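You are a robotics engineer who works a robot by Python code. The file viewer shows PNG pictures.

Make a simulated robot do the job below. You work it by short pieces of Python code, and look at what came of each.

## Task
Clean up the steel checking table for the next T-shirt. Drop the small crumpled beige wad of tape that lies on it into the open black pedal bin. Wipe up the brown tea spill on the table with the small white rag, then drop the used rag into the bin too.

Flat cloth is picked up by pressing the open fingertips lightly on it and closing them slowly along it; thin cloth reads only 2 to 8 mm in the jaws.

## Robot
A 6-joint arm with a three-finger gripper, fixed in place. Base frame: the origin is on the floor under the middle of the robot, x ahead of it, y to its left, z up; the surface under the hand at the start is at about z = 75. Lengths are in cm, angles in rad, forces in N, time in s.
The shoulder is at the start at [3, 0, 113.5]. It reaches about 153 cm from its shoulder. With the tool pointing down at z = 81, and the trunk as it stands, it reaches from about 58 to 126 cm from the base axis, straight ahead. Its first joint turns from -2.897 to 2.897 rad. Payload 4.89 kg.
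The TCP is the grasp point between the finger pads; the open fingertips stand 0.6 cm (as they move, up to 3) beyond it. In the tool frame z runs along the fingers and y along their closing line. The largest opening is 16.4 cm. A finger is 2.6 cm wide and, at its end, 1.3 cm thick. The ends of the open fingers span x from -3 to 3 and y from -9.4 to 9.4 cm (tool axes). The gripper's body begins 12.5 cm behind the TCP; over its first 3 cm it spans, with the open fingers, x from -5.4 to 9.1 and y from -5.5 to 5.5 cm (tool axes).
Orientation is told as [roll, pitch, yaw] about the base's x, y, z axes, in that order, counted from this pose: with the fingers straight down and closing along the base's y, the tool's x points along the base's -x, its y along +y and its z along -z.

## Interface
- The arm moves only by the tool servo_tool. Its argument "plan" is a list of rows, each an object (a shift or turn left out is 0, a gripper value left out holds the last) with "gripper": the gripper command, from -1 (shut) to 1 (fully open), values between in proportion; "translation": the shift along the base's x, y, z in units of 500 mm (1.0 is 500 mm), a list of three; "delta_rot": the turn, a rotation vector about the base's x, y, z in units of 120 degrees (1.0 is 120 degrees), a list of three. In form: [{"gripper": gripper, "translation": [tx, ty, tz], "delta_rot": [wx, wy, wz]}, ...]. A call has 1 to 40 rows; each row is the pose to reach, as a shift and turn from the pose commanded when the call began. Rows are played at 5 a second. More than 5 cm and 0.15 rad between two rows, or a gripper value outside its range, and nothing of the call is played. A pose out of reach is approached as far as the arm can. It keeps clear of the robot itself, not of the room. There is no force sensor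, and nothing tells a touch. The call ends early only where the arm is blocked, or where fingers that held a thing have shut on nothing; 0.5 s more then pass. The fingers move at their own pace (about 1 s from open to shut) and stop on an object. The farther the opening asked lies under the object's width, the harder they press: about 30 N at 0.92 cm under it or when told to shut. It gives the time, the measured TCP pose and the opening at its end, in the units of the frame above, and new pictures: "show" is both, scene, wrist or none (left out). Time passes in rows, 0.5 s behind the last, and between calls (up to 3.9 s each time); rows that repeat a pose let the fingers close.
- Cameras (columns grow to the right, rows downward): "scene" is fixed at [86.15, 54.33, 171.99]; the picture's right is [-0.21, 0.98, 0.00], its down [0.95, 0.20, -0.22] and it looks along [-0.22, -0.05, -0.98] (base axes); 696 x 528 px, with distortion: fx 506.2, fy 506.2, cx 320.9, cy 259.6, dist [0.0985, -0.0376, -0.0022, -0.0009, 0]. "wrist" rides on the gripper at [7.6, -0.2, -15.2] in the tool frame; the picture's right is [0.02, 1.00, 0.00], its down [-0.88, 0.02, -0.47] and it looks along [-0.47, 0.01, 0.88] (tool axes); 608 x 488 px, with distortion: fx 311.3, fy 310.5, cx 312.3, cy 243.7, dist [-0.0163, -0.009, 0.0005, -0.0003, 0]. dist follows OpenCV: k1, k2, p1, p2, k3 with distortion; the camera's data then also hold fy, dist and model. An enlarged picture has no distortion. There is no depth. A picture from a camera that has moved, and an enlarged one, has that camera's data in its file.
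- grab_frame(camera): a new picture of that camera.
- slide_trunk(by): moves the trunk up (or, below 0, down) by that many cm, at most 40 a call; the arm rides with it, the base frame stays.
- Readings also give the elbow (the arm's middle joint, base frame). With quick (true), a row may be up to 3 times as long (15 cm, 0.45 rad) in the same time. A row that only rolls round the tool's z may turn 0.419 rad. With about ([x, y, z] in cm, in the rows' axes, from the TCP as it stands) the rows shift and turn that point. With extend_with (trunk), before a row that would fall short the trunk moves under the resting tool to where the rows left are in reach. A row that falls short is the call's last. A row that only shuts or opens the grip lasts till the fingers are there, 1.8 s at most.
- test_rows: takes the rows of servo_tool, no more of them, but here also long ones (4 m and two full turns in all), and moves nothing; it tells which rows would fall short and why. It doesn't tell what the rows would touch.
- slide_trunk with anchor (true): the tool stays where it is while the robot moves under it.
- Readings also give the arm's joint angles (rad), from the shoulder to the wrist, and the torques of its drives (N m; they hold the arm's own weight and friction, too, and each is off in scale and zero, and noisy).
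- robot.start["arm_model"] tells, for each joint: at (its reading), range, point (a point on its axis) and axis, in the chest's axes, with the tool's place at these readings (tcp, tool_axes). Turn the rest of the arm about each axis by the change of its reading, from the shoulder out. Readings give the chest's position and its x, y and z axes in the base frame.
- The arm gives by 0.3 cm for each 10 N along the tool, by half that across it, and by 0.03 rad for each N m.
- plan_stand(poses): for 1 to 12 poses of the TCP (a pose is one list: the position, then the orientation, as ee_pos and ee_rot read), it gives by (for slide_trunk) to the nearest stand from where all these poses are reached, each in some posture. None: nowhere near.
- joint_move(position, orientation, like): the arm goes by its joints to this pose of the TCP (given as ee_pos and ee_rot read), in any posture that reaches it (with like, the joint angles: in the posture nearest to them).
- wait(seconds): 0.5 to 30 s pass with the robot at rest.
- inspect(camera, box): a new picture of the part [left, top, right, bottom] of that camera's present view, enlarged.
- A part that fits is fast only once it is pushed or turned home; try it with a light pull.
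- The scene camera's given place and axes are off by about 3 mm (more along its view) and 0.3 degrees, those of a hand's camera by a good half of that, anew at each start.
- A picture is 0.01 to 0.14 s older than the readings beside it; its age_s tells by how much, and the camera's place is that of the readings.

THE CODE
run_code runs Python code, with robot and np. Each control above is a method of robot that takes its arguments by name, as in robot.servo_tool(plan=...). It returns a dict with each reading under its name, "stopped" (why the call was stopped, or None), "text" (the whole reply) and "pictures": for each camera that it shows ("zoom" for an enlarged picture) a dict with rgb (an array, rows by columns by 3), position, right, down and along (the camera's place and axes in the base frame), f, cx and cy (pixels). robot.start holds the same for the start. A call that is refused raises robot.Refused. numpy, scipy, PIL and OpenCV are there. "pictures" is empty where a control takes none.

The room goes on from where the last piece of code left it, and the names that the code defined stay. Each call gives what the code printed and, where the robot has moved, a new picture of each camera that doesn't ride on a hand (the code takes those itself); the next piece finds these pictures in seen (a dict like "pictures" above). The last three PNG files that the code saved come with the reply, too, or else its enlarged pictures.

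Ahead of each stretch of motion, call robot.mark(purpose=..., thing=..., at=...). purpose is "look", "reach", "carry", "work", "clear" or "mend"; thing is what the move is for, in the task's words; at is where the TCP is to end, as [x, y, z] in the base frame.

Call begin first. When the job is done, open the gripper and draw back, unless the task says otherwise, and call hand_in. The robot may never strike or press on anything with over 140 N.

Request:
begin()

```text
The code runs in /workdir/runs/start0.
time: 0.0
ee_pos: [67.74, 26.61, 99.66]
ee_rot: [0.0, 0.001, 0.0]
finger_gap: 16.36
joint angles: [-0.391, 0.379, 0.0, 2.372, 0.0, 1.571, 0.391]
joint torques: [0.72, -48.49, 0.09, -16.65, -0.2, -0.05, -0.19]
elbow: [23.5, 8.22, 168.47]
trunk travel left (down, up): [-18.2, 20.8]
chest position: [-0.11, -0.03, 113.58]
chest axes: [[1.0, -0.0004, 0.0], [0.0004, 1.0, 0.0], [0.0, 0.0, 1.0]]
at 0 s; pictures: scene
```

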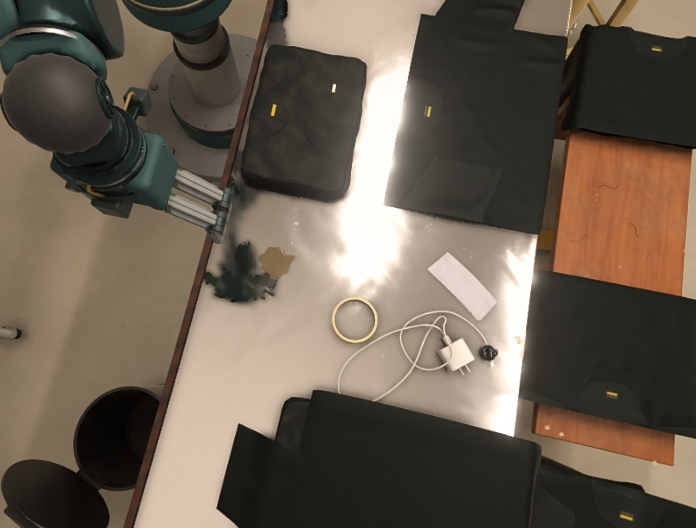

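```python
from PIL import Image
import cv2
print(robot.start.keys())
print(robot.start['arm_model'])
r=robot.grab_frame(camera='wrist'); w=r['pictures']['wrist']
print({k:v for k,v in w.items() if k!='rgb'})
Image.fromarray(w['rgb']).resize((1216,976),Image.LANCZOS).save('w.png')
r=robot.grab_frame(camera='scene'); s=r['pictures']['scene']
print({k:v for k,v in s.items() if k!='rgb'})
Image.fromarray(s['rgb']).resize((1392,1056),Image.LANCZOS).save('s.png')
```

```text
dict_keys(['stopped', 'text', 'time', 'ee_pos', 'ee_rot', 'finger_gap', 'joint angles', 'joint torques', 'elbow', 'trunk travel left (down, up)', 'chest position', 'chest axes', 'pictures', 'arm_model'])
{'at': [-0.39043, 0.37839, 0.0, 2.37155, 0.0, 1.5708, 0.39078], 'range': [[-2.86234, 2.86234], [-0.90757, 1.46608], [0.0, 0.0], [0.48869, 2.9147], [-2.86234, 2.86234], [-2.00713, 2.00713], [-3.00197, 3.00197]], 'point': [[3.0, 0.0, -17.8], [3.0, 0.0, 0.0], [9.08, 2.5, 16.53], [23.26, 8.33, 55.09], [58.49, 22.83, 15.8], [67.73, 26.64, 15.8], [67.73, 26.64, 9.3]], 'axis': [[0.0, 0.0, -1.0], [0.0, 0.0, 0.0], [0.0, 0.0, 0.0], [0.0, 0.0, 0.0], [0.9248, 0.3805, 0.0], [-0.3805, 0.9248, 0.0], [0.0, 0.0, -1.0]], 'slides': [False, False, False, False, False, False, False], 'tcp': [67.73, 26.64, -13.9], 'tool_axes': [[-1.0, 0.0004, 0.0], [0.0004, 1.0, 0.0], [0.0, 0.0, -1.0]]}
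{'position': array([ 60.04,  26.52, 114.89]), 'right': array([-2.060e-02,  9.998e-01,  3.000e-04]), 'down': array([0.8809, 0.0179, 0.4731]), 'along': array([ 0.473,  0.01 , -0.881]), 'f': 311.3, 'cx': 312.3, 'cy': 243.7, 'fy': 310.5, 'dist': array([-0.0163, -0.009 ,  0.0005, -0.0003,  0.    ]), 'model': 'radial', 'age_s': 0.031}
{'position': array([ 86.15,  54.33, 171.99]), 'right': array([-0.2064,  0.9785,  0.    ]), 'down': array([ 0.9544,  0.2013, -0.2206]), 'along': array([-0.2158, -0.0455, -0.9754]), 'f': 506.2, 'cx': 320.9, 'cy': 259.6, 'fy': 506.2, 'dist': array([ 0.0985, -0.0376, -0.0022, -0.0009,  0.    ]), 'model': 'radial', 'age_s': 0.052}
at 0 s; pictures: w.png, s.png
```

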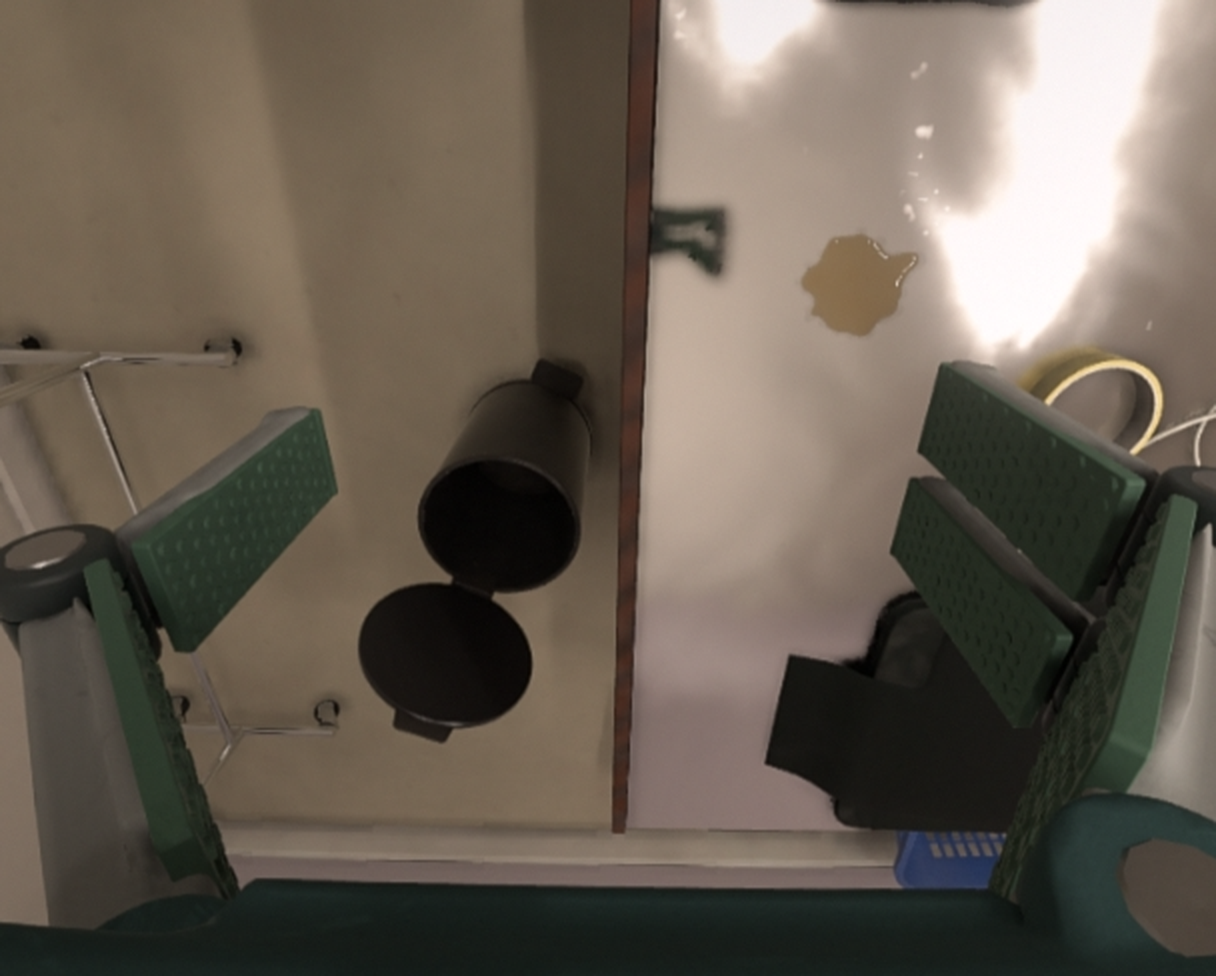

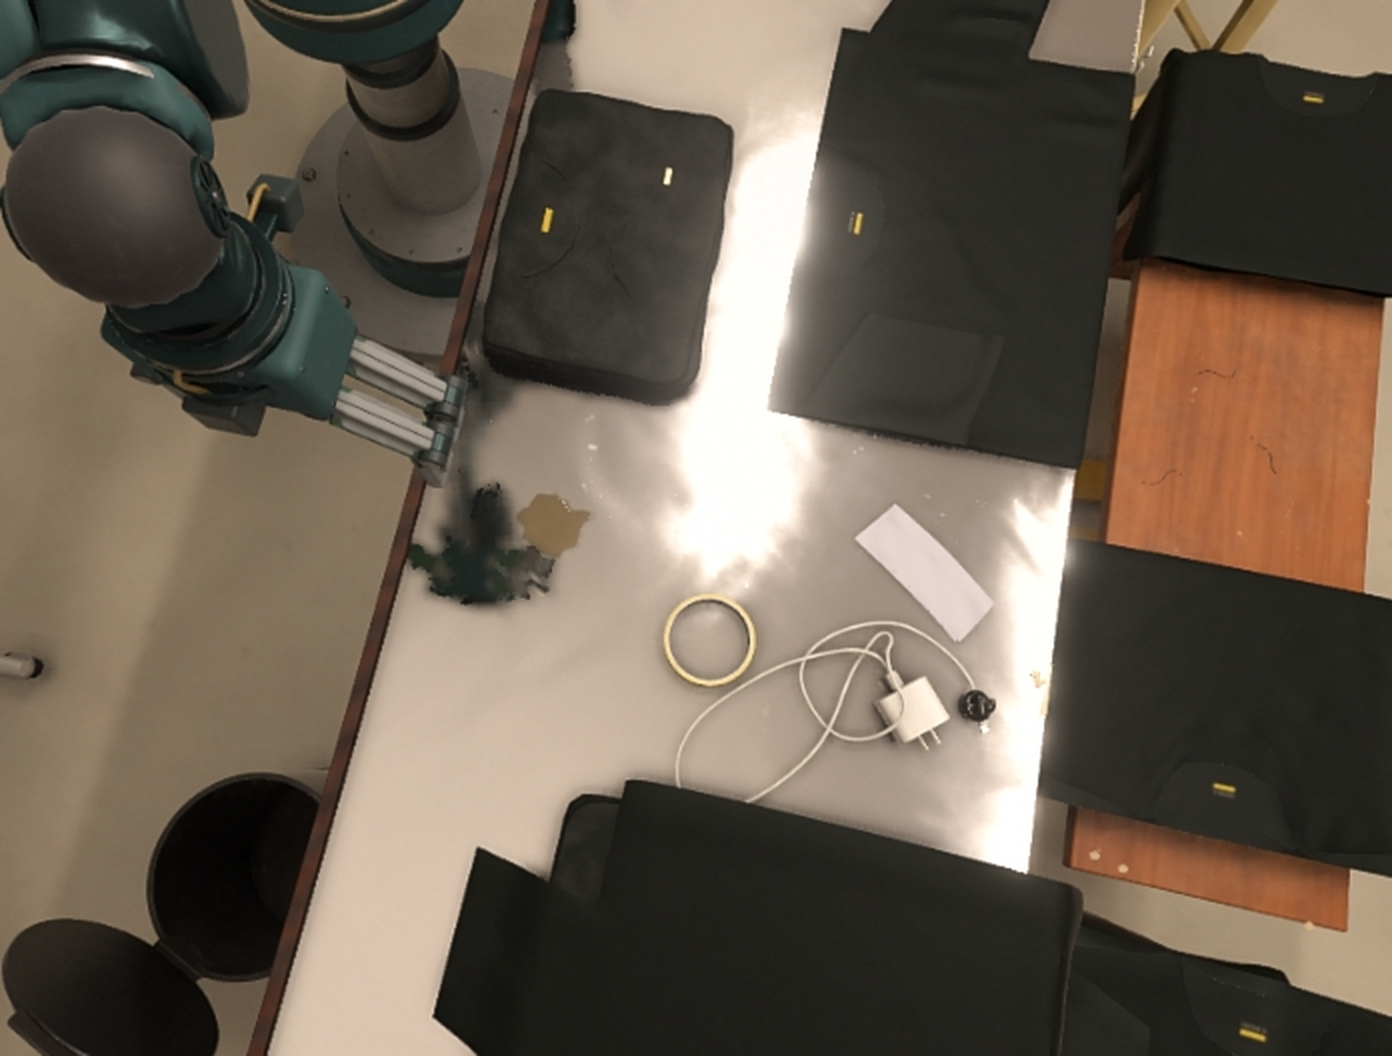

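```python
Z={}
for n,b in dict(wad=[480,305,560,375],rag=[410,235,540,345],spill=[235,225,325,295]).items():
    r=robot.inspect(camera='scene',box=b); p=r['pictures']['zoom']; Z[n]=p
    print(n,p['rgb'].shape,{k:v for k,v in p.items() if k!='rgb'})
    Image.fromarray(p['rgb']).save(n+'.png')
```

```text
wad (524, 696, 3) {'position': array([ 86.15,  54.33, 171.99]), 'right': array([-0.2064,  0.9785,  0.    ]), 'down': array([ 0.9544,  0.2013, -0.2206]), 'along': array([-0.2158, -0.0455, -0.9754]), 'f': 3820.1, 'cx': -1131.3, 'cy': -338.5, 'age_s': 0.052}
rag (524, 696, 3) {'position': array([ 86.15,  54.33, 171.99]), 'right': array([-0.2064,  0.9785,  0.    ]), 'down': array([ 0.9544,  0.2013, -0.2206]), 'along': array([-0.2158, -0.0455, -0.9754]), 'f': 2419.2, 'cx': -379.6, 'cy': 116.8, 'age_s': 0.052}
spill (524, 696, 3) {'position': array([ 86.15,  54.33, 171.99]), 'right': array([-0.2064,  0.9785,  0.    ]), 'down': array([ 0.9544,  0.2013, -0.2206]), 'along': array([-0.2158, -0.0455, -0.9754]), 'f': 3783.9, 'cx': 652.6, 'cy': 258.6, 'age_s': 0.052}
at 0 s; pictures: wad.png, rag.png, spill.png
```

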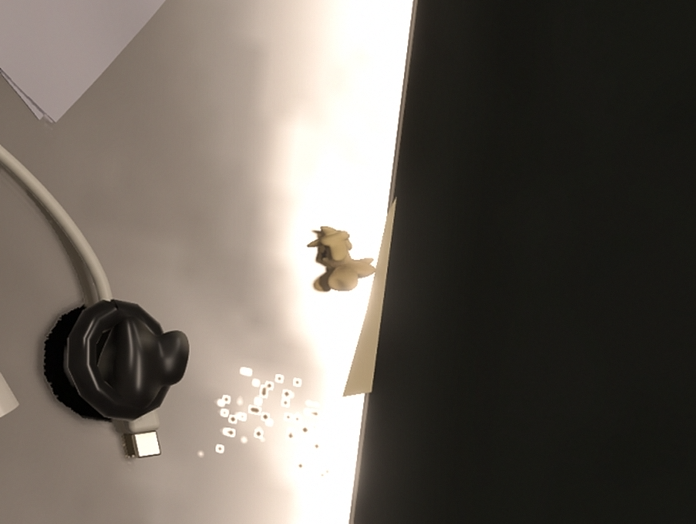

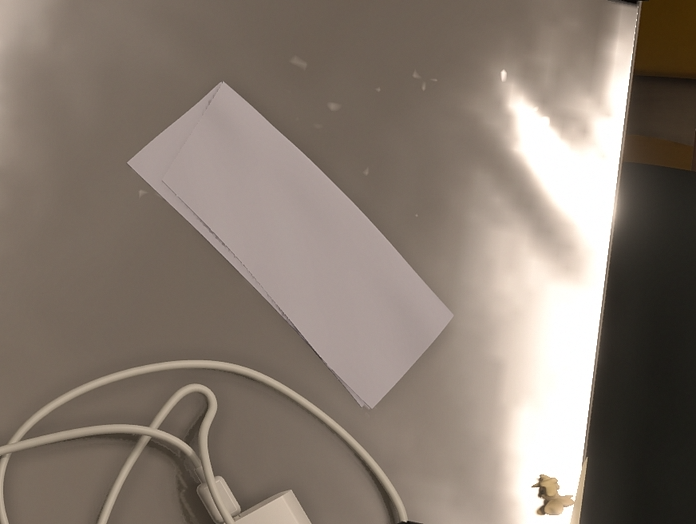

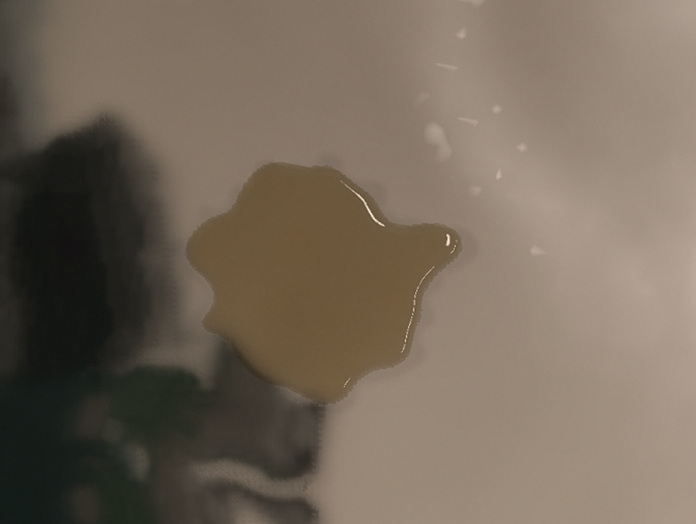

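```python
def ray(p,u,v):
    fy=p.get('fy',p['f'])
    if 'dist' in p and p['dist'] is not None:
        K=np.array([[p['f'],0,p['cx']],[0,fy,p['cy']],[0,0,1.]])
        x,y=cv2.undistortPoints(np.array([[[u,v]]],float),K,np.array(p['dist']))[0,0]
    else: x,y=(u-p['cx'])/p['f'],(v-p['cy'])/fy
    d=x*p['right']+y*p['down']+p['along']
    return np.array(p['position'],float),d/np.linalg.norm(d)
def onz(p,u,v,z=75):
    o,d=ray(p,u,v); return o+d*(z-o[2])/d[2]
def tri(*obs):
    A=np.zeros((3,3));b=np.zeros(3);R=[ray(*o) for o in obs]
    for o,d in R:
        M=np.eye(3)-np.outer(d,d);A+=M;b+=M@o
    X=np.linalg.solve(A,b)
    return X,[round(float(np.linalg.norm(np.cross(X-o,d))),2) for o,d in R]
def proj(p,X):
    X=np.atleast_2d(X)-p['position']
    c=np.stack([X@p['right'],X@p['down'],X@p['along']],1)
    K=np.array([[p['f'],0,p['cx']],[0,p.get('fy',p['f']),p['cy']],[0,0,1.]])
    return cv2.projectPoints(c.reshape(-1,1,3),np.zeros(3),np.zeros(3),K,np.array(p.get('dist',np.zeros(5)),float))[0].reshape(-1,2)
np.set_printoptions(precision=2,suppress=True)
s0=s;w0=w
for n,b in dict(wspill=[385,105,475,180],wbin=[170,170,320,380]).items():
    r=robot.inspect(camera='wrist',box=b); p=r['pictures']['zoom']; Z[n]=p
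    Image.fromarray(p['rgb']).save(n+'.png')
r=robot.inspect(camera='scene',box=[0,370,200,528]); p=r['pictures']['zoom']; Z['bin']=p
Image.fromarray((255*(p['rgb']/255.)**0.6).astype(np.uint8)).save('bin.png')
print('wad',onz(Z['wad'],338,260,75.5))
print('rag',[onz(Z['rag'],*q) for q in [(223,82),(128,162),(368,408),(453,315)]])
print('spill',[onz(Z['spill'],*q) for q in [(315,280),(460,240),(187,250),(205,322),(328,403),(272,163),(405,358)]])
```

```text
wad [72.23 88.95 75.5 ]
rag [array([58.12, 73.82, 75.  ]), array([62.26, 70.53, 75.  ]), array([70.21, 81.54, 75.  ]), array([65.78, 84.38, 75.  ])]
spill [array([67.08, 41.25, 75.  ]), array([65.25, 44.74, 75.  ]), array([66.99, 37.78, 75.  ]), array([68.78, 38.69, 75.  ]), array([70.21, 42.33, 75.  ]), array([64.23, 39.43, 75.  ]), array([68.63, 44.03, 75.  ])]
at 0 s; pictures: wspill.png, wbin.png, bin.png
```

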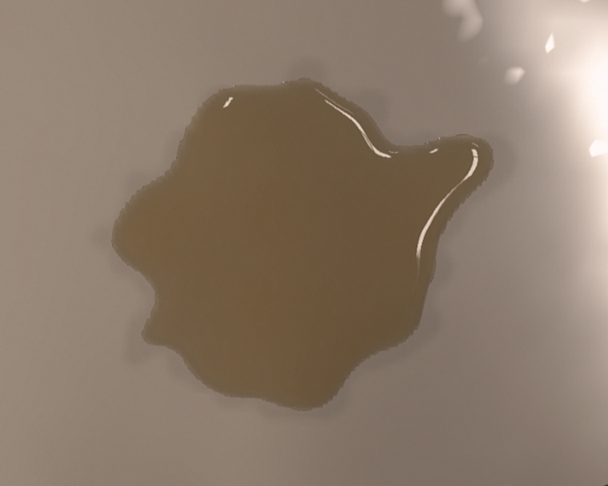

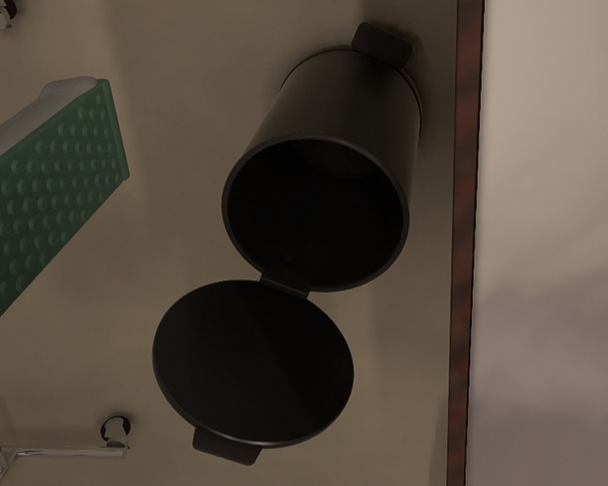

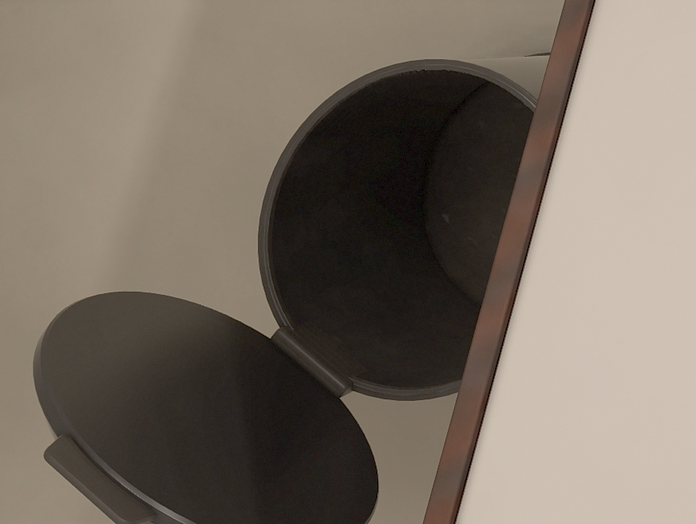

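```python
for a,b in [((460,240),(493,157)),((187,250),(112,238)),((204,322),(143,334)),((328,403),(310,409))]:
    print(tri((Z['spill'],*a),(Z['wspill'],*b)))
print('hinge',tri((Z['bin'],277,333),(Z['wbin'],261,279)),tri((Z['bin'],347,392),(Z['wbin'],308,293)))
print('lidtab',tri((Z['bin'],45,455),(Z['wbin'],193,447)))
from scipy.optimize import least_squares
pa=[(259,245),(272,175),(310,113),(360,76),(425,59),(490,72),(530,99),(266,300),(400,400),(450,395)]
pb=[(222,205),(235,165),(270,141),(310,132),(360,147),(395,180),(409,220),(398,258),(370,282),(335,291),(235,250)]
def res(q):
    return [np.linalg.norm(onz(Z[n],*t,q[2])[:2]-q[:2])-q[3] for n,P in (('bin',pa),('wbin',pb)) for t in P]
o=least_squares(res,[105,15,30,12]);print(o.x,o.fun)
print('table edge',[onz(s0,*q) for q in [(266,0),(206,240),(123,528),(275,0),(134,528)]])
print('far edge',[onz(s0,*q) for q in [(537,235),(514,435)]],[onz(Z['wad'],*q) for q in [(415,0),(352,524)]])
print('tape strip',[onz(Z['wad'],*q) for q in [(395,198),(343,396),(372,392)]])
print('wad ext',[onz(Z['wad'],*q,75.5) for q in [(327,226),(307,245),(314,287),(345,291),(375,268),(350,240)]])
print('knob',[onz(Z['wad'],*q,76) for q in [(118,360),(188,355),(120,300),(160,455)]])
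print('ring',onz(s0,355,320,77),onz(s0,332,320,77))
print('stack',[onz(s0,*q,75) for q in [(243,185),(345,203),(385,205),(537,234),(313,390),(540,443),(238,424),(285,398)]])
```

```text
(array([65.18, 44.73, 74.78]), [0.02, 0.02])
(array([66.88, 37.71, 74.52]), [0.02, 0.02])
(array([68.7 , 38.61, 74.6 ]), [0.01, 0.01])
(array([70.14, 42.28, 74.58]), [0.01, 0.01])
hinge (array([120.67,   0.38,  34.71]), [0.12, 0.12]) (array([123.87,   6.4 ,  33.57]), [0.1, 0.1])
lidtab (array([123.55,  -0.89,  60.88]), [0.12, 0.12])
[111.34   8.35  33.47  12.47] [-0.23 -0.17  0.02  0.06  0.07 -0.05 -0.13 -0.05 -0.03  0.08 -0.01  0.09
 -0.09  0.23  0.01 -0.18 -0.    0.11  0.08 -0.11  0.29]
table edge [array([10.96, 26.38, 75.  ]), array([65.5 , 26.84, 75.  ]), array([117.62,  26.53,  75.  ]), array([10.54, 28.28, 75.  ]), array([117.28,  28.34,  75.  ])]
far edge [array([51.19, 90.14, 75.  ]), array([89.07, 90.24, 75.  ])] [array([65.21, 90.24, 75.  ]), array([78.54, 90.27, 75.  ])]
tape strip [array([70.32, 90.35, 75.  ]), array([75.48, 89.67, 75.  ]), array([75.23, 90.36, 75.  ])]
wad ext [array([71.45, 88.58, 75.5 ]), array([72.02, 88.15, 75.5 ]), array([73.02, 88.45, 75.5 ]), array([72.96, 89.22, 75.5 ]), array([72.24, 89.88, 75.5 ]), array([71.68, 89.19, 75.5 ])]
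knob [array([75.87, 83.75, 76.  ]), array([75.39, 85.43, 76.  ]), array([74.4, 83.6, 76. ]), array([77.94, 85.07, 76.  ])]
ring [75.16 58.54 77.  ] [76.05 54.33 77.  ]
stack [array([52.83, 31.22, 75.  ]), array([52.27, 52.14, 75.  ]), array([51.05, 60.08, 75.  ]), array([50.98, 90.12, 75.  ]), array([89.17, 53.48, 75.  ]), array([89.39, 94.8 , 75.  ]), array([97.69, 41.43, 75.  ]), array([91.6 , 48.74, 75.  ])]
at 0 s; pictures: none, as the robot has not moved
```

```python
from scipy.spatial.transform import Rotation as Rot, Slerp
from scipy.interpolate import CubicSpline, PchipInterpolator
R0=np.diag([-1.,1,-1])
cmd=dict(p=np.array(robot.start['ee_pos'],float),R=Rot.identity(),gap=16.4)
last=robot.start
def toolR(r): return Rot.from_euler('xyz',r['ee_rot']).as_matrix()@R0
def intool(r,p,u,v,y):
    o,d=ray(p,u,v);T=toolR(r);o=T.T@(o-np.array(r['ee_pos']));d=T.T@d
    return o+d*(y-o[1])/d[1]
for q,y in [((160,205),-8.18),((168.5,245),-8.18),((470,182),8.18),((459,225),8.18),((455,239),8.18),((445,275),8.18)]:
    print(intool(robot.start,w0,*q,y))
def rows_of(P,Rs,G):
    return [dict(gripper=float(np.clip(g/8.2-1,-1,1)),translation=list(map(float,(p-cmd['p'])/50)),delta_rot=list(map(float,(R*cmd['R'].inv()).as_rotvec()/np.radians(120)))) for p,R,g in zip(P,Rs,G)]
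def path(wps,vmax=4.0,wmax=0.12,nmin=3):
    # wps: list of (pos, euler or None, gap or None); smooth path from the commanded pose
    P=[cmd['p']];E=[cmd['R'].as_euler('xyz')];G=[cmd['gap']]
    for p,e,g in wps:
        P.append(np.array(p,float));E.append(E[-1] if e is None else np.array(e,float));G.append(G[-1] if g is None else g)
    P=np.array(P);E=np.array(E);G=np.array(G)
    d=np.maximum(np.maximum(np.linalg.norm(np.diff(P,axis=0),axis=1)/vmax,np.linalg.norm(np.diff(E,axis=0),axis=1)/wmax),1e-3)
    t=np.r_[0,np.cumsum(d)];f=PchipInterpolator(t,np.c_[P,E,G])
    tt=np.linspace(0,t[-1],2000);Q=f(tt)
    c=np.r_[0,np.cumsum(np.maximum(np.maximum(np.linalg.norm(np.diff(Q[:,:3],axis=0),axis=1)/vmax,np.linalg.norm(np.diff(Q[:,3:6],axis=0),axis=1)/wmax),1e-9))]
    n=max(nmin,1)
    while True:
        v=np.minimum(1,np.minimum(np.arange(1,n+1),np.arange(n,0,-1))/3.)
        if v.sum()>=c[-1]: break
        n+=1
    Q=f(np.interp(np.cumsum(v)/v.sum()*c[-1],c,tt))
    return Q[:,:3],[Rot.from_euler('xyz',e) for e in Q[:,3:6]],Q[:,6]
def play(P,Rs,G,show='none',**k):
    global last
    kw={} if show=='none' else dict(show=show)
    r=robot.servo_tool(plan=rows_of(P,Rs,G),**kw,**k)
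    cmd.update(p=np.array(P[-1],float),R=Rs[-1],gap=float(G[-1]));last=r
    print('n',len(P),'t',r['time'],'cmd',cmd['p'],'pos',r['ee_pos'],'rot',r['ee_rot'],'gap',r['finger_gap'],'stopped',r['stopped'],'\n tq',r['joint torques'])
    if r['stopped']: print(r['text'])
    return r
pl=path([((71.5,70,96),(0,0,1.25),5.5),((72.2,88.9,86),(0,0,np.pi/2),4.5)])
print(len(pl[0]));print(robot.test_rows(plan=rows_of(*pl))['text'])
print(robot.plan_stand(poses=[[72.2,88.9,77.5,0,0,1.57],[109,9,62,0,0,0],[109,9,50,0,0,1.1],[67,41,77,0,0,0.9]])['text'])
```

```text
[ 1.46 -8.18  0.5 ]
[-0.98 -8.18  0.46]
[3.11 8.18 0.4 ]
[0.67 8.18 0.37]
[-0.22  8.18  0.4 ]
[-2.71  8.18  0.44]
19
every row is in reach
by: -10.0
at 0 s; pictures: scene
```

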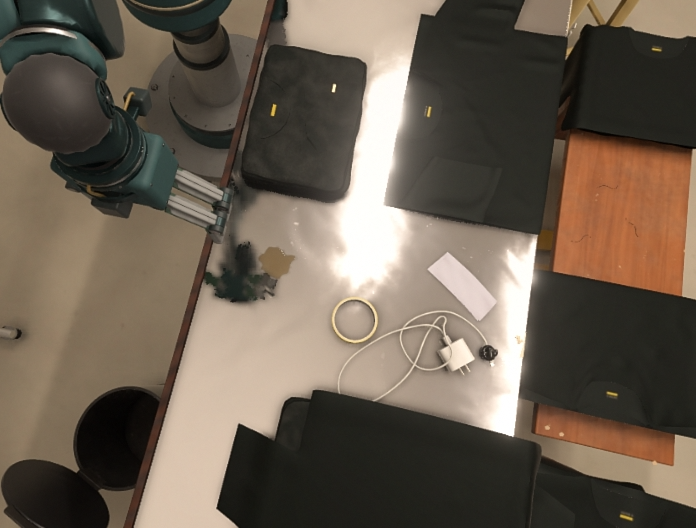

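```python
for z in (50,55,58,62,66): print(z,robot.plan_stand(poses=[[109,9,z,0,0,1.1]])['text'])
robot.mark(purpose='reach',thing='wad of tape',at=[72.2,88.9,86])
r=play(*pl,show='wrist'); r1=r; w1=r['pictures']['wrist']
Image.fromarray(w1['rgb']).resize((1216,976),Image.LANCZOS).save('w.png')
u,v=proj(w1,[72.2,88.9,75.3])[0];print(u,v)
Z['w1']=robot.inspect(camera='wrist',box=[int(u-70),int(v-56),int(u+70),int(v+56)])['pictures']['zoom']
Image.fromarray(Z['w1']['rgb']).save('z.png')
```

```text
50 by: -10.0
55 by: -10.0
58 by: -10.0
62 by: -10.0
66 by: -10.0
n 19 t 4.4 cmd [72.2 88.9 86. ] pos [72.33, 89.24, 86.45] rot [0.001, 0.002, 1.571] gap 4.51 stopped None 
 tq [-0.29, -83.19, 0.74, -20.88, 0.35, 0.02, -0.12]
315.05077145345075 174.50444339047954
at 4 s; pictures: scene, w.png, z.png
```

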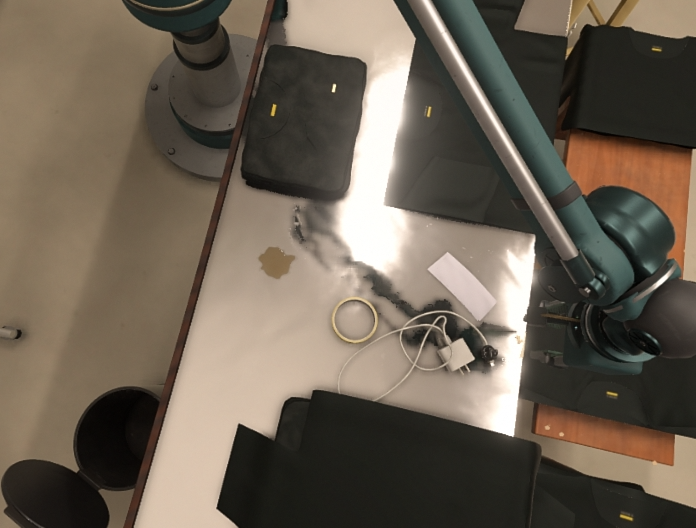

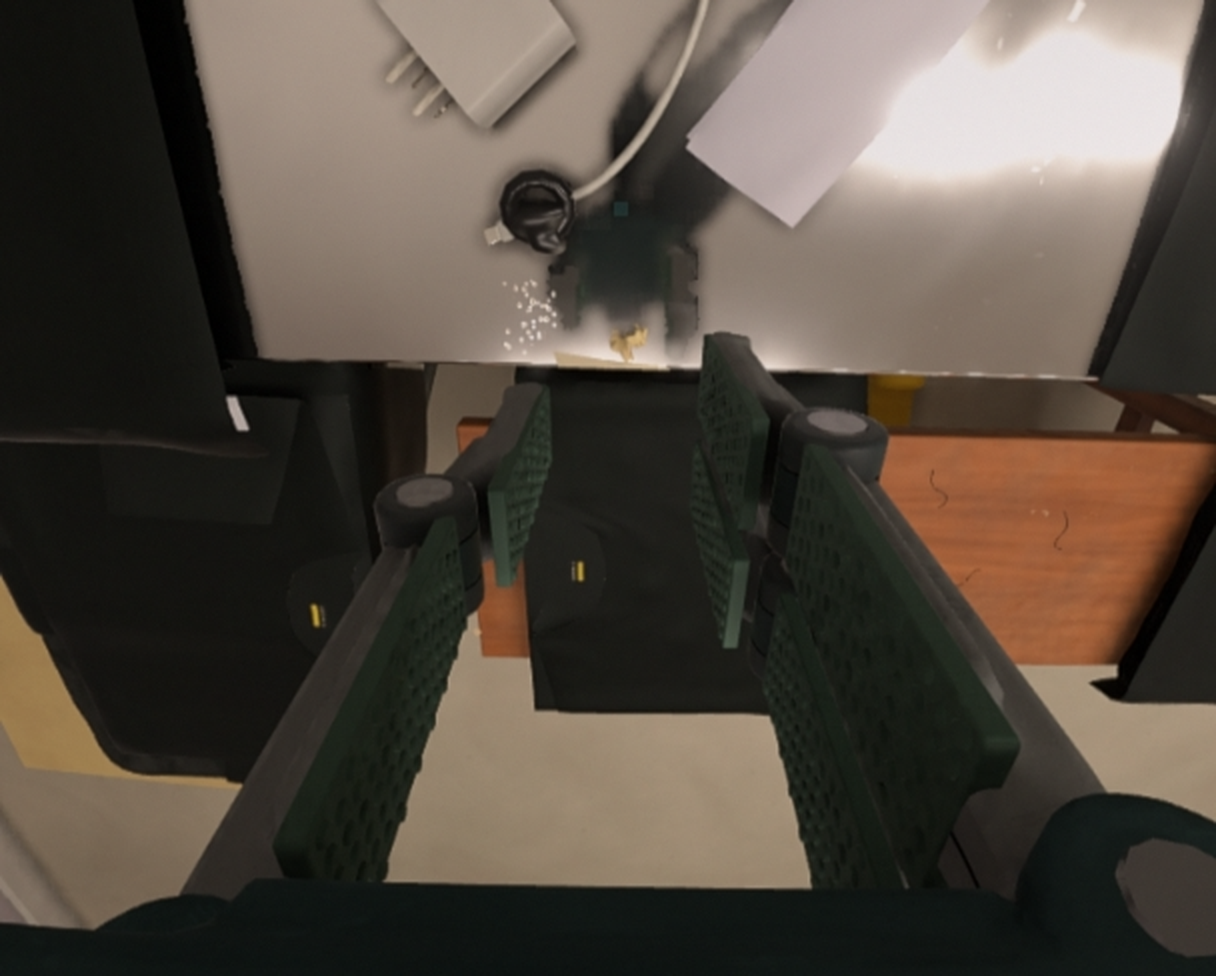

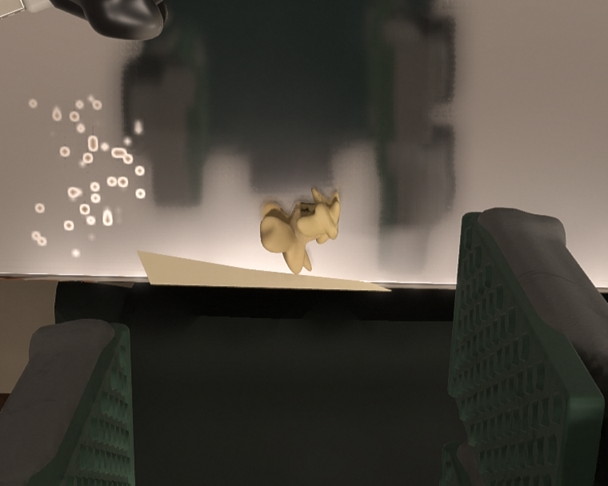

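```python
r=robot.grab_frame(camera='wrist');print(r['text'],r.keys());w1b=r['pictures']['wrist']
print(w1['position'],w1b['position'],Z['w1']['position'],w1b['along'],w1['along'])
print(r1['text'])
for n,a,b in [('strip1',(395,198),(391,291)),('strip2',(343,396),(137,250)),('strip3',(372,392),(151,284)),('wadtip',(375,269),(297,274)),('ball',(342,277),(277,235)),('spike',(307,245),(313,187))]:
    print(n,tri((Z['wad'],*a),(Z['w1'],*b)))
print('rag',tri((Z['rag'],453,315),(w1b,396,113)),tri((Z['rag'],370,408),(w1b,343,73.5)))
print('wad',[onz(Z['w1'],300,228,z) for z in (75,75.5,76)])
def cam_tool(p,u,v,y):
    # ray in the tool frame from the nominal mount
    o,d=ray(p,u,v);c=np.array([d@p['right'],d@p['down'],d@p['along']])
    d=MT@c;return OT+d*(y-OT[1])/d[1]
T0=toolR(robot.start);MT=T0.T@np.c_[w0['right'],w0['down'],w0['along']];OT=T0.T@(w0['position']-np.array(robot.start['ee_pos']));print(OT)
def tcp_of(p):
    T=np.c_[p['right'],p['down'],p['along']]@MT.T
    return p['position']-T@OT, Rot.from_matrix(T@R0).as_euler('xyz')
print(tcp_of(w1b))
print(cam_tool(Z['w1'],130,325,-2.255),cam_tool(Z['w1'],462,214,2.255),cam_tool(Z['w1'],449,388,2.255))
```

```text
taken dict_keys(['stopped', 'text', 'taken', 'pictures'])
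[ 72.55  81.53 101.66] [ 72.55  81.53 101.66] [ 72.55  81.53 101.66] [-0.01  0.47 -0.88] [-0.01  0.47 -0.88]
time: 4.4
ee_pos: [72.33, 89.24, 86.45]
ee_rot: [0.001, 0.002, 1.571]
finger_gap: 4.51
joint angles: [-0.909, 1.122, 0.0, 2.009, -0.002, 1.571, -0.661]
joint torques: [-0.29, -83.19, 0.74, -20.88, 0.35, 0.02, -0.12]
elbow: [35.62, 42.2, 139.11]
joints allow a turn about the tool's z of: [3.665, -2.269]
trunk travel left (down, up): [-18.2, 20.8]
chest position: [-0.11, -0.04, 113.58]
chest axes: [[1.0, 0.0002, 0.0], [-0.0002, 1.0, 0.0001], [0.0, -0.0001, 1.0]]
strip1 (array([70.73, 89.06, 78.07]), [0.17, 0.17])
strip2 (array([75.53, 89.07, 76.  ]), [0.23, 0.23])
strip3 (array([75.28, 89.81, 75.83]), [0.24, 0.24])
wadtip (array([72.42, 89.1 , 77.11]), [0.19, 0.19])
ball (array([72.81, 88.29, 77.33]), [0.17, 0.17])
spike (array([72.2 , 87.36, 77.39]), [0.16, 0.16])
rag (array([66.34, 83.67, 77.21]), [0.09, 0.09]) (array([70.43, 81.19, 76.53]), [0.01, 0.01])
wad [array([72.28, 88.61, 75.  ]), array([72.29, 88.48, 75.5 ]), array([72.29, 88.35, 76.  ])]
[  7.72  -0.09 -15.22]
(array([72.48, 89.22, 86.43]), array([-0.  ,  0.  ,  1.57]))
[ 1.4  -2.25  3.04] [3.22 2.25 2.45] [0.81 2.25 2.34]
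at 4 s; pictures: none, as the robot has not moved
```

```python
def cam_toolx(p,u,v,x):
    o,d=ray(p,u,v);c=np.array([d@p['right'],d@p['down'],d@p['along']])
    d=MT@c;return OT+d*(x-OT[0])/d[0]
print(cam_toolx(Z['w1'],130,325,1.46),cam_toolx(Z['w1'],462,214,3.11),cam_toolx(Z['w1'],449,388,0.67))
Z['w1a']=robot.inspect(camera='wrist',box=[380,0,600,176])['pictures']['zoom']
Image.fromarray(Z['w1a']['rgb']).resize((1216,972),Image.LANCZOS).save('z.png')
Z['s1a']=robot.inspect(camera='scene',box=[440,225,550,308])['pictures']['zoom']
Image.fromarray(Z['s1a']['rgb']).resize((1392,1048),Image.LANCZOS).save('z2.png')
print(Z['w1a']['rgb'].shape,Z['s1a']['rgb'].shape)
for q in [(297,62),(333,106),(366,172),(417,75),(503,75),(378,89),(433,80),(423,86)]:
    print(q,proj(Z['w1a'],onz(Z['rag'],*q))*2)
for q in [(246,372),(220,448),(201,454),(297,383),(279,378)]:
    print(q,proj(Z['w1'],onz(Z['wad'],*q)))
```

```text
[ 1.46 -2.23  2.86] [3.11 2.31 2.9 ] [0.67 2.3  2.7 ]
(486, 608, 3) (524, 696, 3)
(297, 62) [[855.08  84.59]]
(333, 106) [[698.05 236.17]]
(366, 172) [[488.13 375.09]]
(417, 75) [[761.72 499.03]]
(503, 75) [[731.15 745.88]]
(378, 89) [[734.36 381.01]]
(433, 80) [[741.14 549.28]]
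(423, 86) [[727.15 521.32]]
(246, 372) [[142.22 153.73]]
(220, 448) [[ 38.99 130.68]]
(201, 454) [[ 24.76 106.67]]
(297, 383) [[143.91 219.12]]
(279, 378) [[144.7  196.25]]
at 4 s; pictures: z.png, z2.png
```

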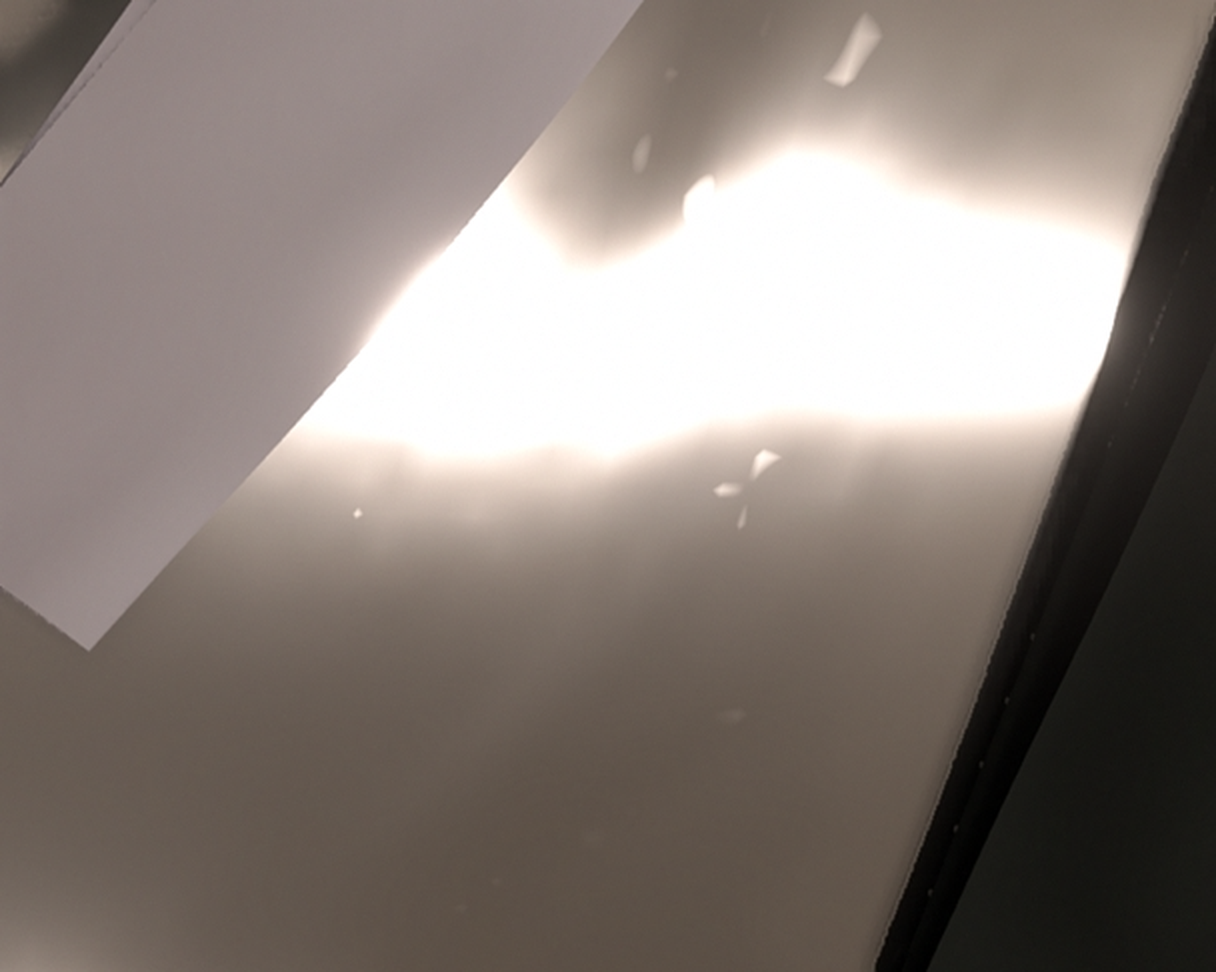

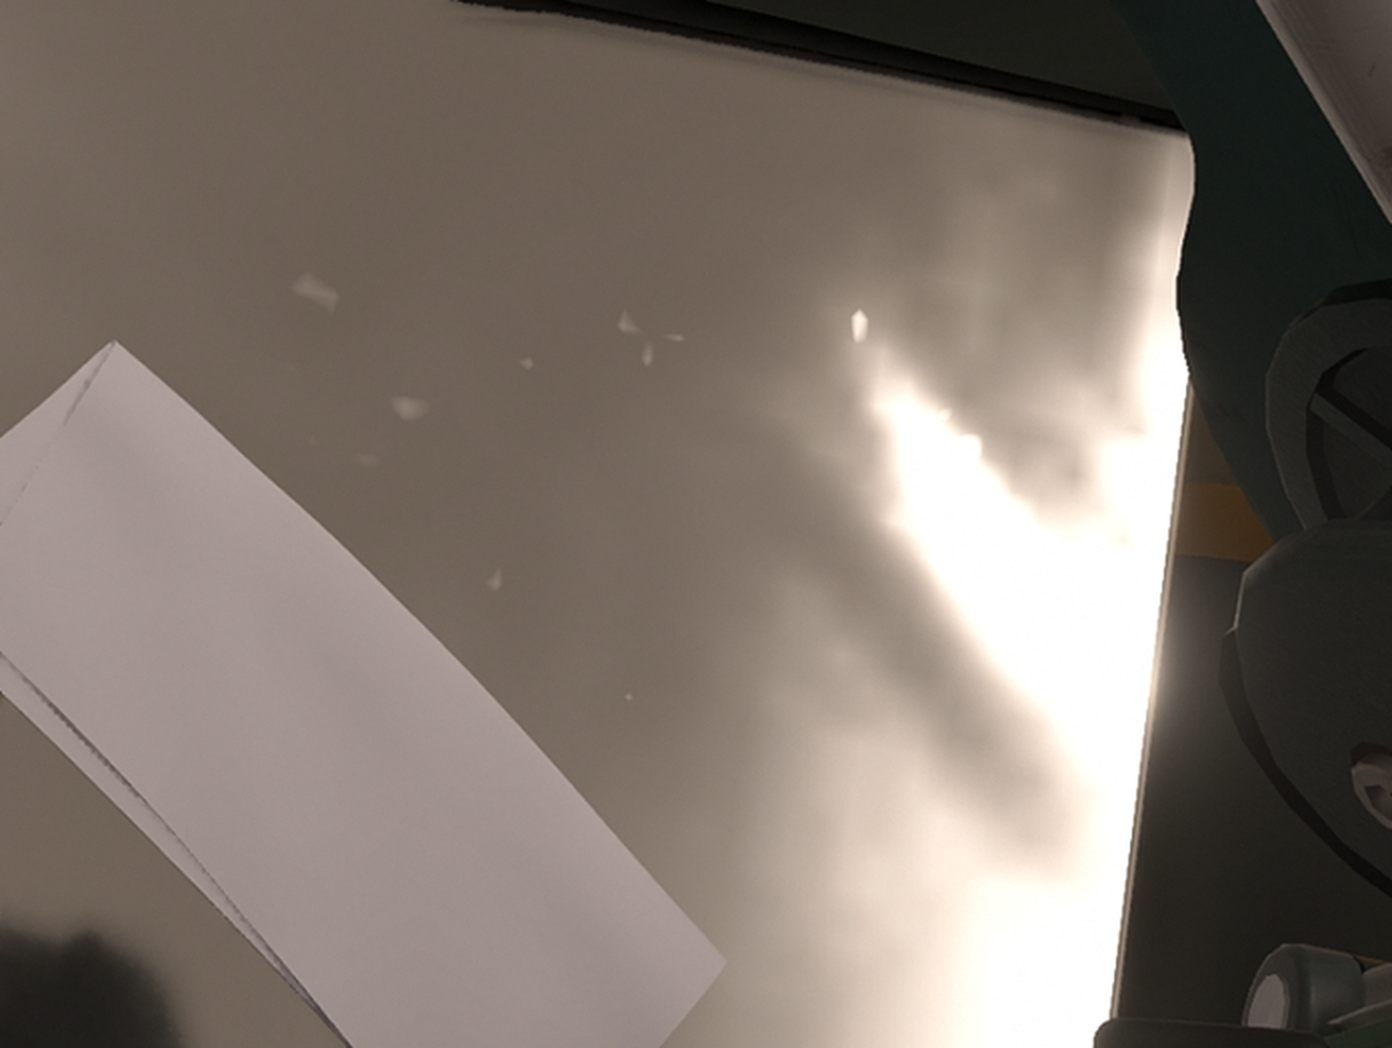

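```python
h=lambda u,v:((u-.5)/2,(v-.5)/2)
pairs=[((Z['s1a'],*h(315,291)),(Z['w1a'],*h(853,52))),((Z['s1a'],*h(627,324)),(Z['w1a'],*h(764,461))),((Z['s1a'],*h(647,354)),(Z['w1a'],*h(727,490))),((Z['s1a'],*h(859,326)),(Z['w1a'],*h(732,716))),((Z['s1a'],*h(628,696)),(Z['w1a'],*h(357,513))),((Z['s1a'],*h(367,460)),(Z['w1a'],*h(641,153))),
((Z['wad'],246,372),(Z['w1'],139,128)),((Z['wad'],220,448),(Z['w1'],33,103)),((Z['wad'],297,383),(Z['w1'],140,194)),((Z['wad'],279,378),(Z['w1'],140,171))]
pairs+=[((Z['spill'],*a),(Z['wspill'],*b)) for a,b in [((460,240),(493,157)),((187,250),(112,238)),((204,322),(143,334)),((476,189),(514,75)),((499,174),(550,43))]]
def adj(p,q):
    M=np.c_[p['right'],p['down'],p['along']];M2=M@Rot.from_rotvec(q[3:]).as_matrix()
    d=dict(p);d.update(position=p['position']+M@q[:3],right=M2[:,0],down=M2[:,1],along=M2[:,2]);return d
def res(q):
    o=[]
    for a,b in pairs: o+=list((onz(adj(a[0],q[:6]),*a[1:],q[12])-onz(adj(b[0],q[6:12]),*b[1:],q[12]))[:2]/0.06)
    return np.r_[o,q[:6]/[.3,.3,.5,.005,.005,.005],q[6:12]/[.18,.18,.25,.003,.003,.003]]
o=least_squares(res,np.r_[np.zeros(12),75]);qc=o.x
print(np.round(qc,4).tolist(),o.fun,np.sqrt(np.diag(np.linalg.inv(o.jac.T@o.jac)))[-1])
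for n,a,b in [('strip1',(395,198),(391,291)),('strip2',(343,396),(137,250)),('strip3',(372,392),(151,284)),('wadtip',(375,269),(297,274)),('ball',(342,277),(277,235)),('spike',(307,245),(313,187))]:
    print(n,tri((adj(Z['wad'],qc[:6]),*a),(adj(Z['w1'],qc[6:12]),*b)))
print('wad',[onz(adj(Z['w1'],qc[6:12]),300,228,z) for z in (75,75.5,76)])
print('knob',onz(adj(w1b,qc[6:12]),274,126,75),onz(adj(w1b,qc[6:12]),274,126,77))
```

```text
[-0.0147, 0.0018, 0.2379, -0.0003, -0.0019, 0.0022, -0.0157, 0.1321, 0.0704, -0.0008, -0.0009, 0.0, 74.9461] [-0.5  -0.3  -0.04  0.21 -0.1  -0.13  0.49  0.17 -0.21  0.06 -0.04  0.14
  0.43 -0.13 -0.3   0.33  0.21 -0.08 -0.05 -0.14 -0.76 -1.05  0.73  0.59
  0.08  0.23 -0.33  0.27  0.4  -0.16 -0.05  0.01  0.48 -0.05 -0.39  0.45
 -0.09  0.73  0.28 -0.26 -0.3   0.01] 0.2916238669461197
strip1 (array([70.38, 90.21, 74.46]), [0.0, 0.0])
strip2 (array([75.6 , 89.32, 74.98]), [0.01, 0.01])
strip3 (array([75.35, 90.05, 74.89]), [0.01, 0.01])
wadtip (array([72.35, 89.67, 75.17]), [0.01, 0.01])
ball (array([72.76, 88.8 , 75.44]), [0.02, 0.02])
spike (array([72.09, 87.96, 75.08]), [0.01, 0.01])
wad [array([72.32, 88.79, 75.  ]), array([72.32, 88.65, 75.5 ]), array([72.33, 88.52, 76.  ])]
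knob [75.65 85.22 75.  ] [75.42 84.96 77.  ]
at 4 s; pictures: none, as the robot has not moved
```

```python
off=np.array(last['ee_pos'])-cmd['p']
tgt=np.array([72.33,88.75,78.25])
robot.mark(purpose='reach',thing='wad of tape',at=tgt.tolist())
r=play(*path([(tgt-off,None,4.0)],vmax=2.2),show='wrist'); w2=r['pictures']['wrist']
u,v=proj(w2,[72.3,88.7,75.3])[0];print(u,v)
Z['w2']=robot.inspect(camera='wrist',box=[int(u-80),int(v-64),int(u+80),int(v+64)])['pictures']['zoom']
Image.fromarray(Z['w2']['rgb']).resize((1216,972),Image.LANCZOS).save('z.png')
print(tcp_of(Z['w2']))
```

```text
n 6 t 6.0 cmd [72.2  88.41 77.8 ] pos [72.24, 88.63, 78.01] rot [-0.005, -0.003, 1.571] gap 4.13 stopped None 
 tq [2.08, -82.93, 0.98, -16.88, -0.39, 0.29, -0.07]
312.8157478447283 214.3375194837414
(array([72.39, 88.84, 78.02]), array([-0.  , -0.  ,  1.57]))
at 6 s; pictures: scene, z.png
```

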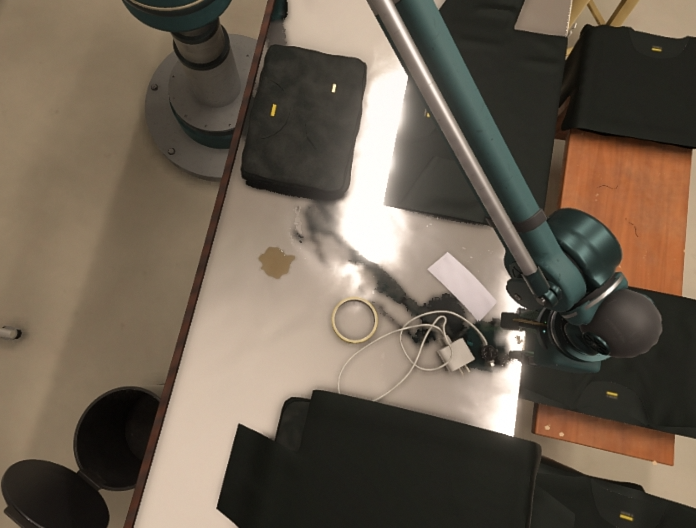

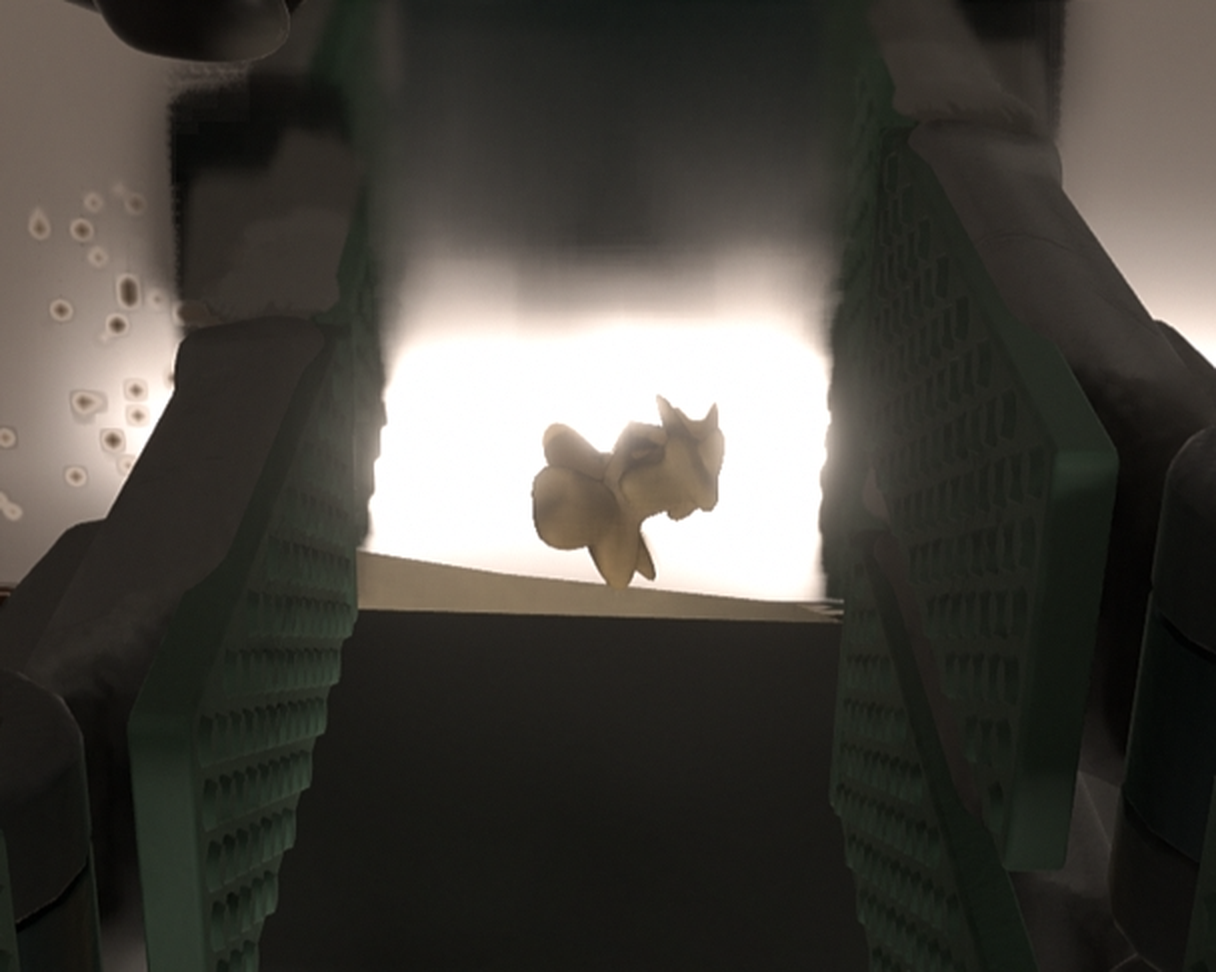

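```python
p=cmd['p']+[-0.1,0.4,0.25]
robot.mark(purpose='reach',thing='wad of tape',at=[72.15,89.0,78.15])
r=play([p]*6,[cmd['R']]*6,[3.4,2.7,2.0,1.3,0.0,0.0],show='wrist'); w3=r['pictures']['wrist']
Z['w3']=robot.inspect(camera='wrist',box=[232,150,392,278])['pictures']['zoom']
Image.fromarray((255*(Z['w3']['rgb']/255.)**0.7).astype(np.uint8)).resize((1216,972),Image.LANCZOS).save('z.png')
```

```text
n 6 t 7.8 cmd [72.1  88.81 78.05] pos [72.21, 88.88, 78.07] rot [-0.003, -0.001, 1.571] gap 0.52 stopped None 
 tq [1.04, -83.29, -0.26, -18.5, -0.11, 0.06, 0.0]
at 8 s; pictures: scene, z.png
```

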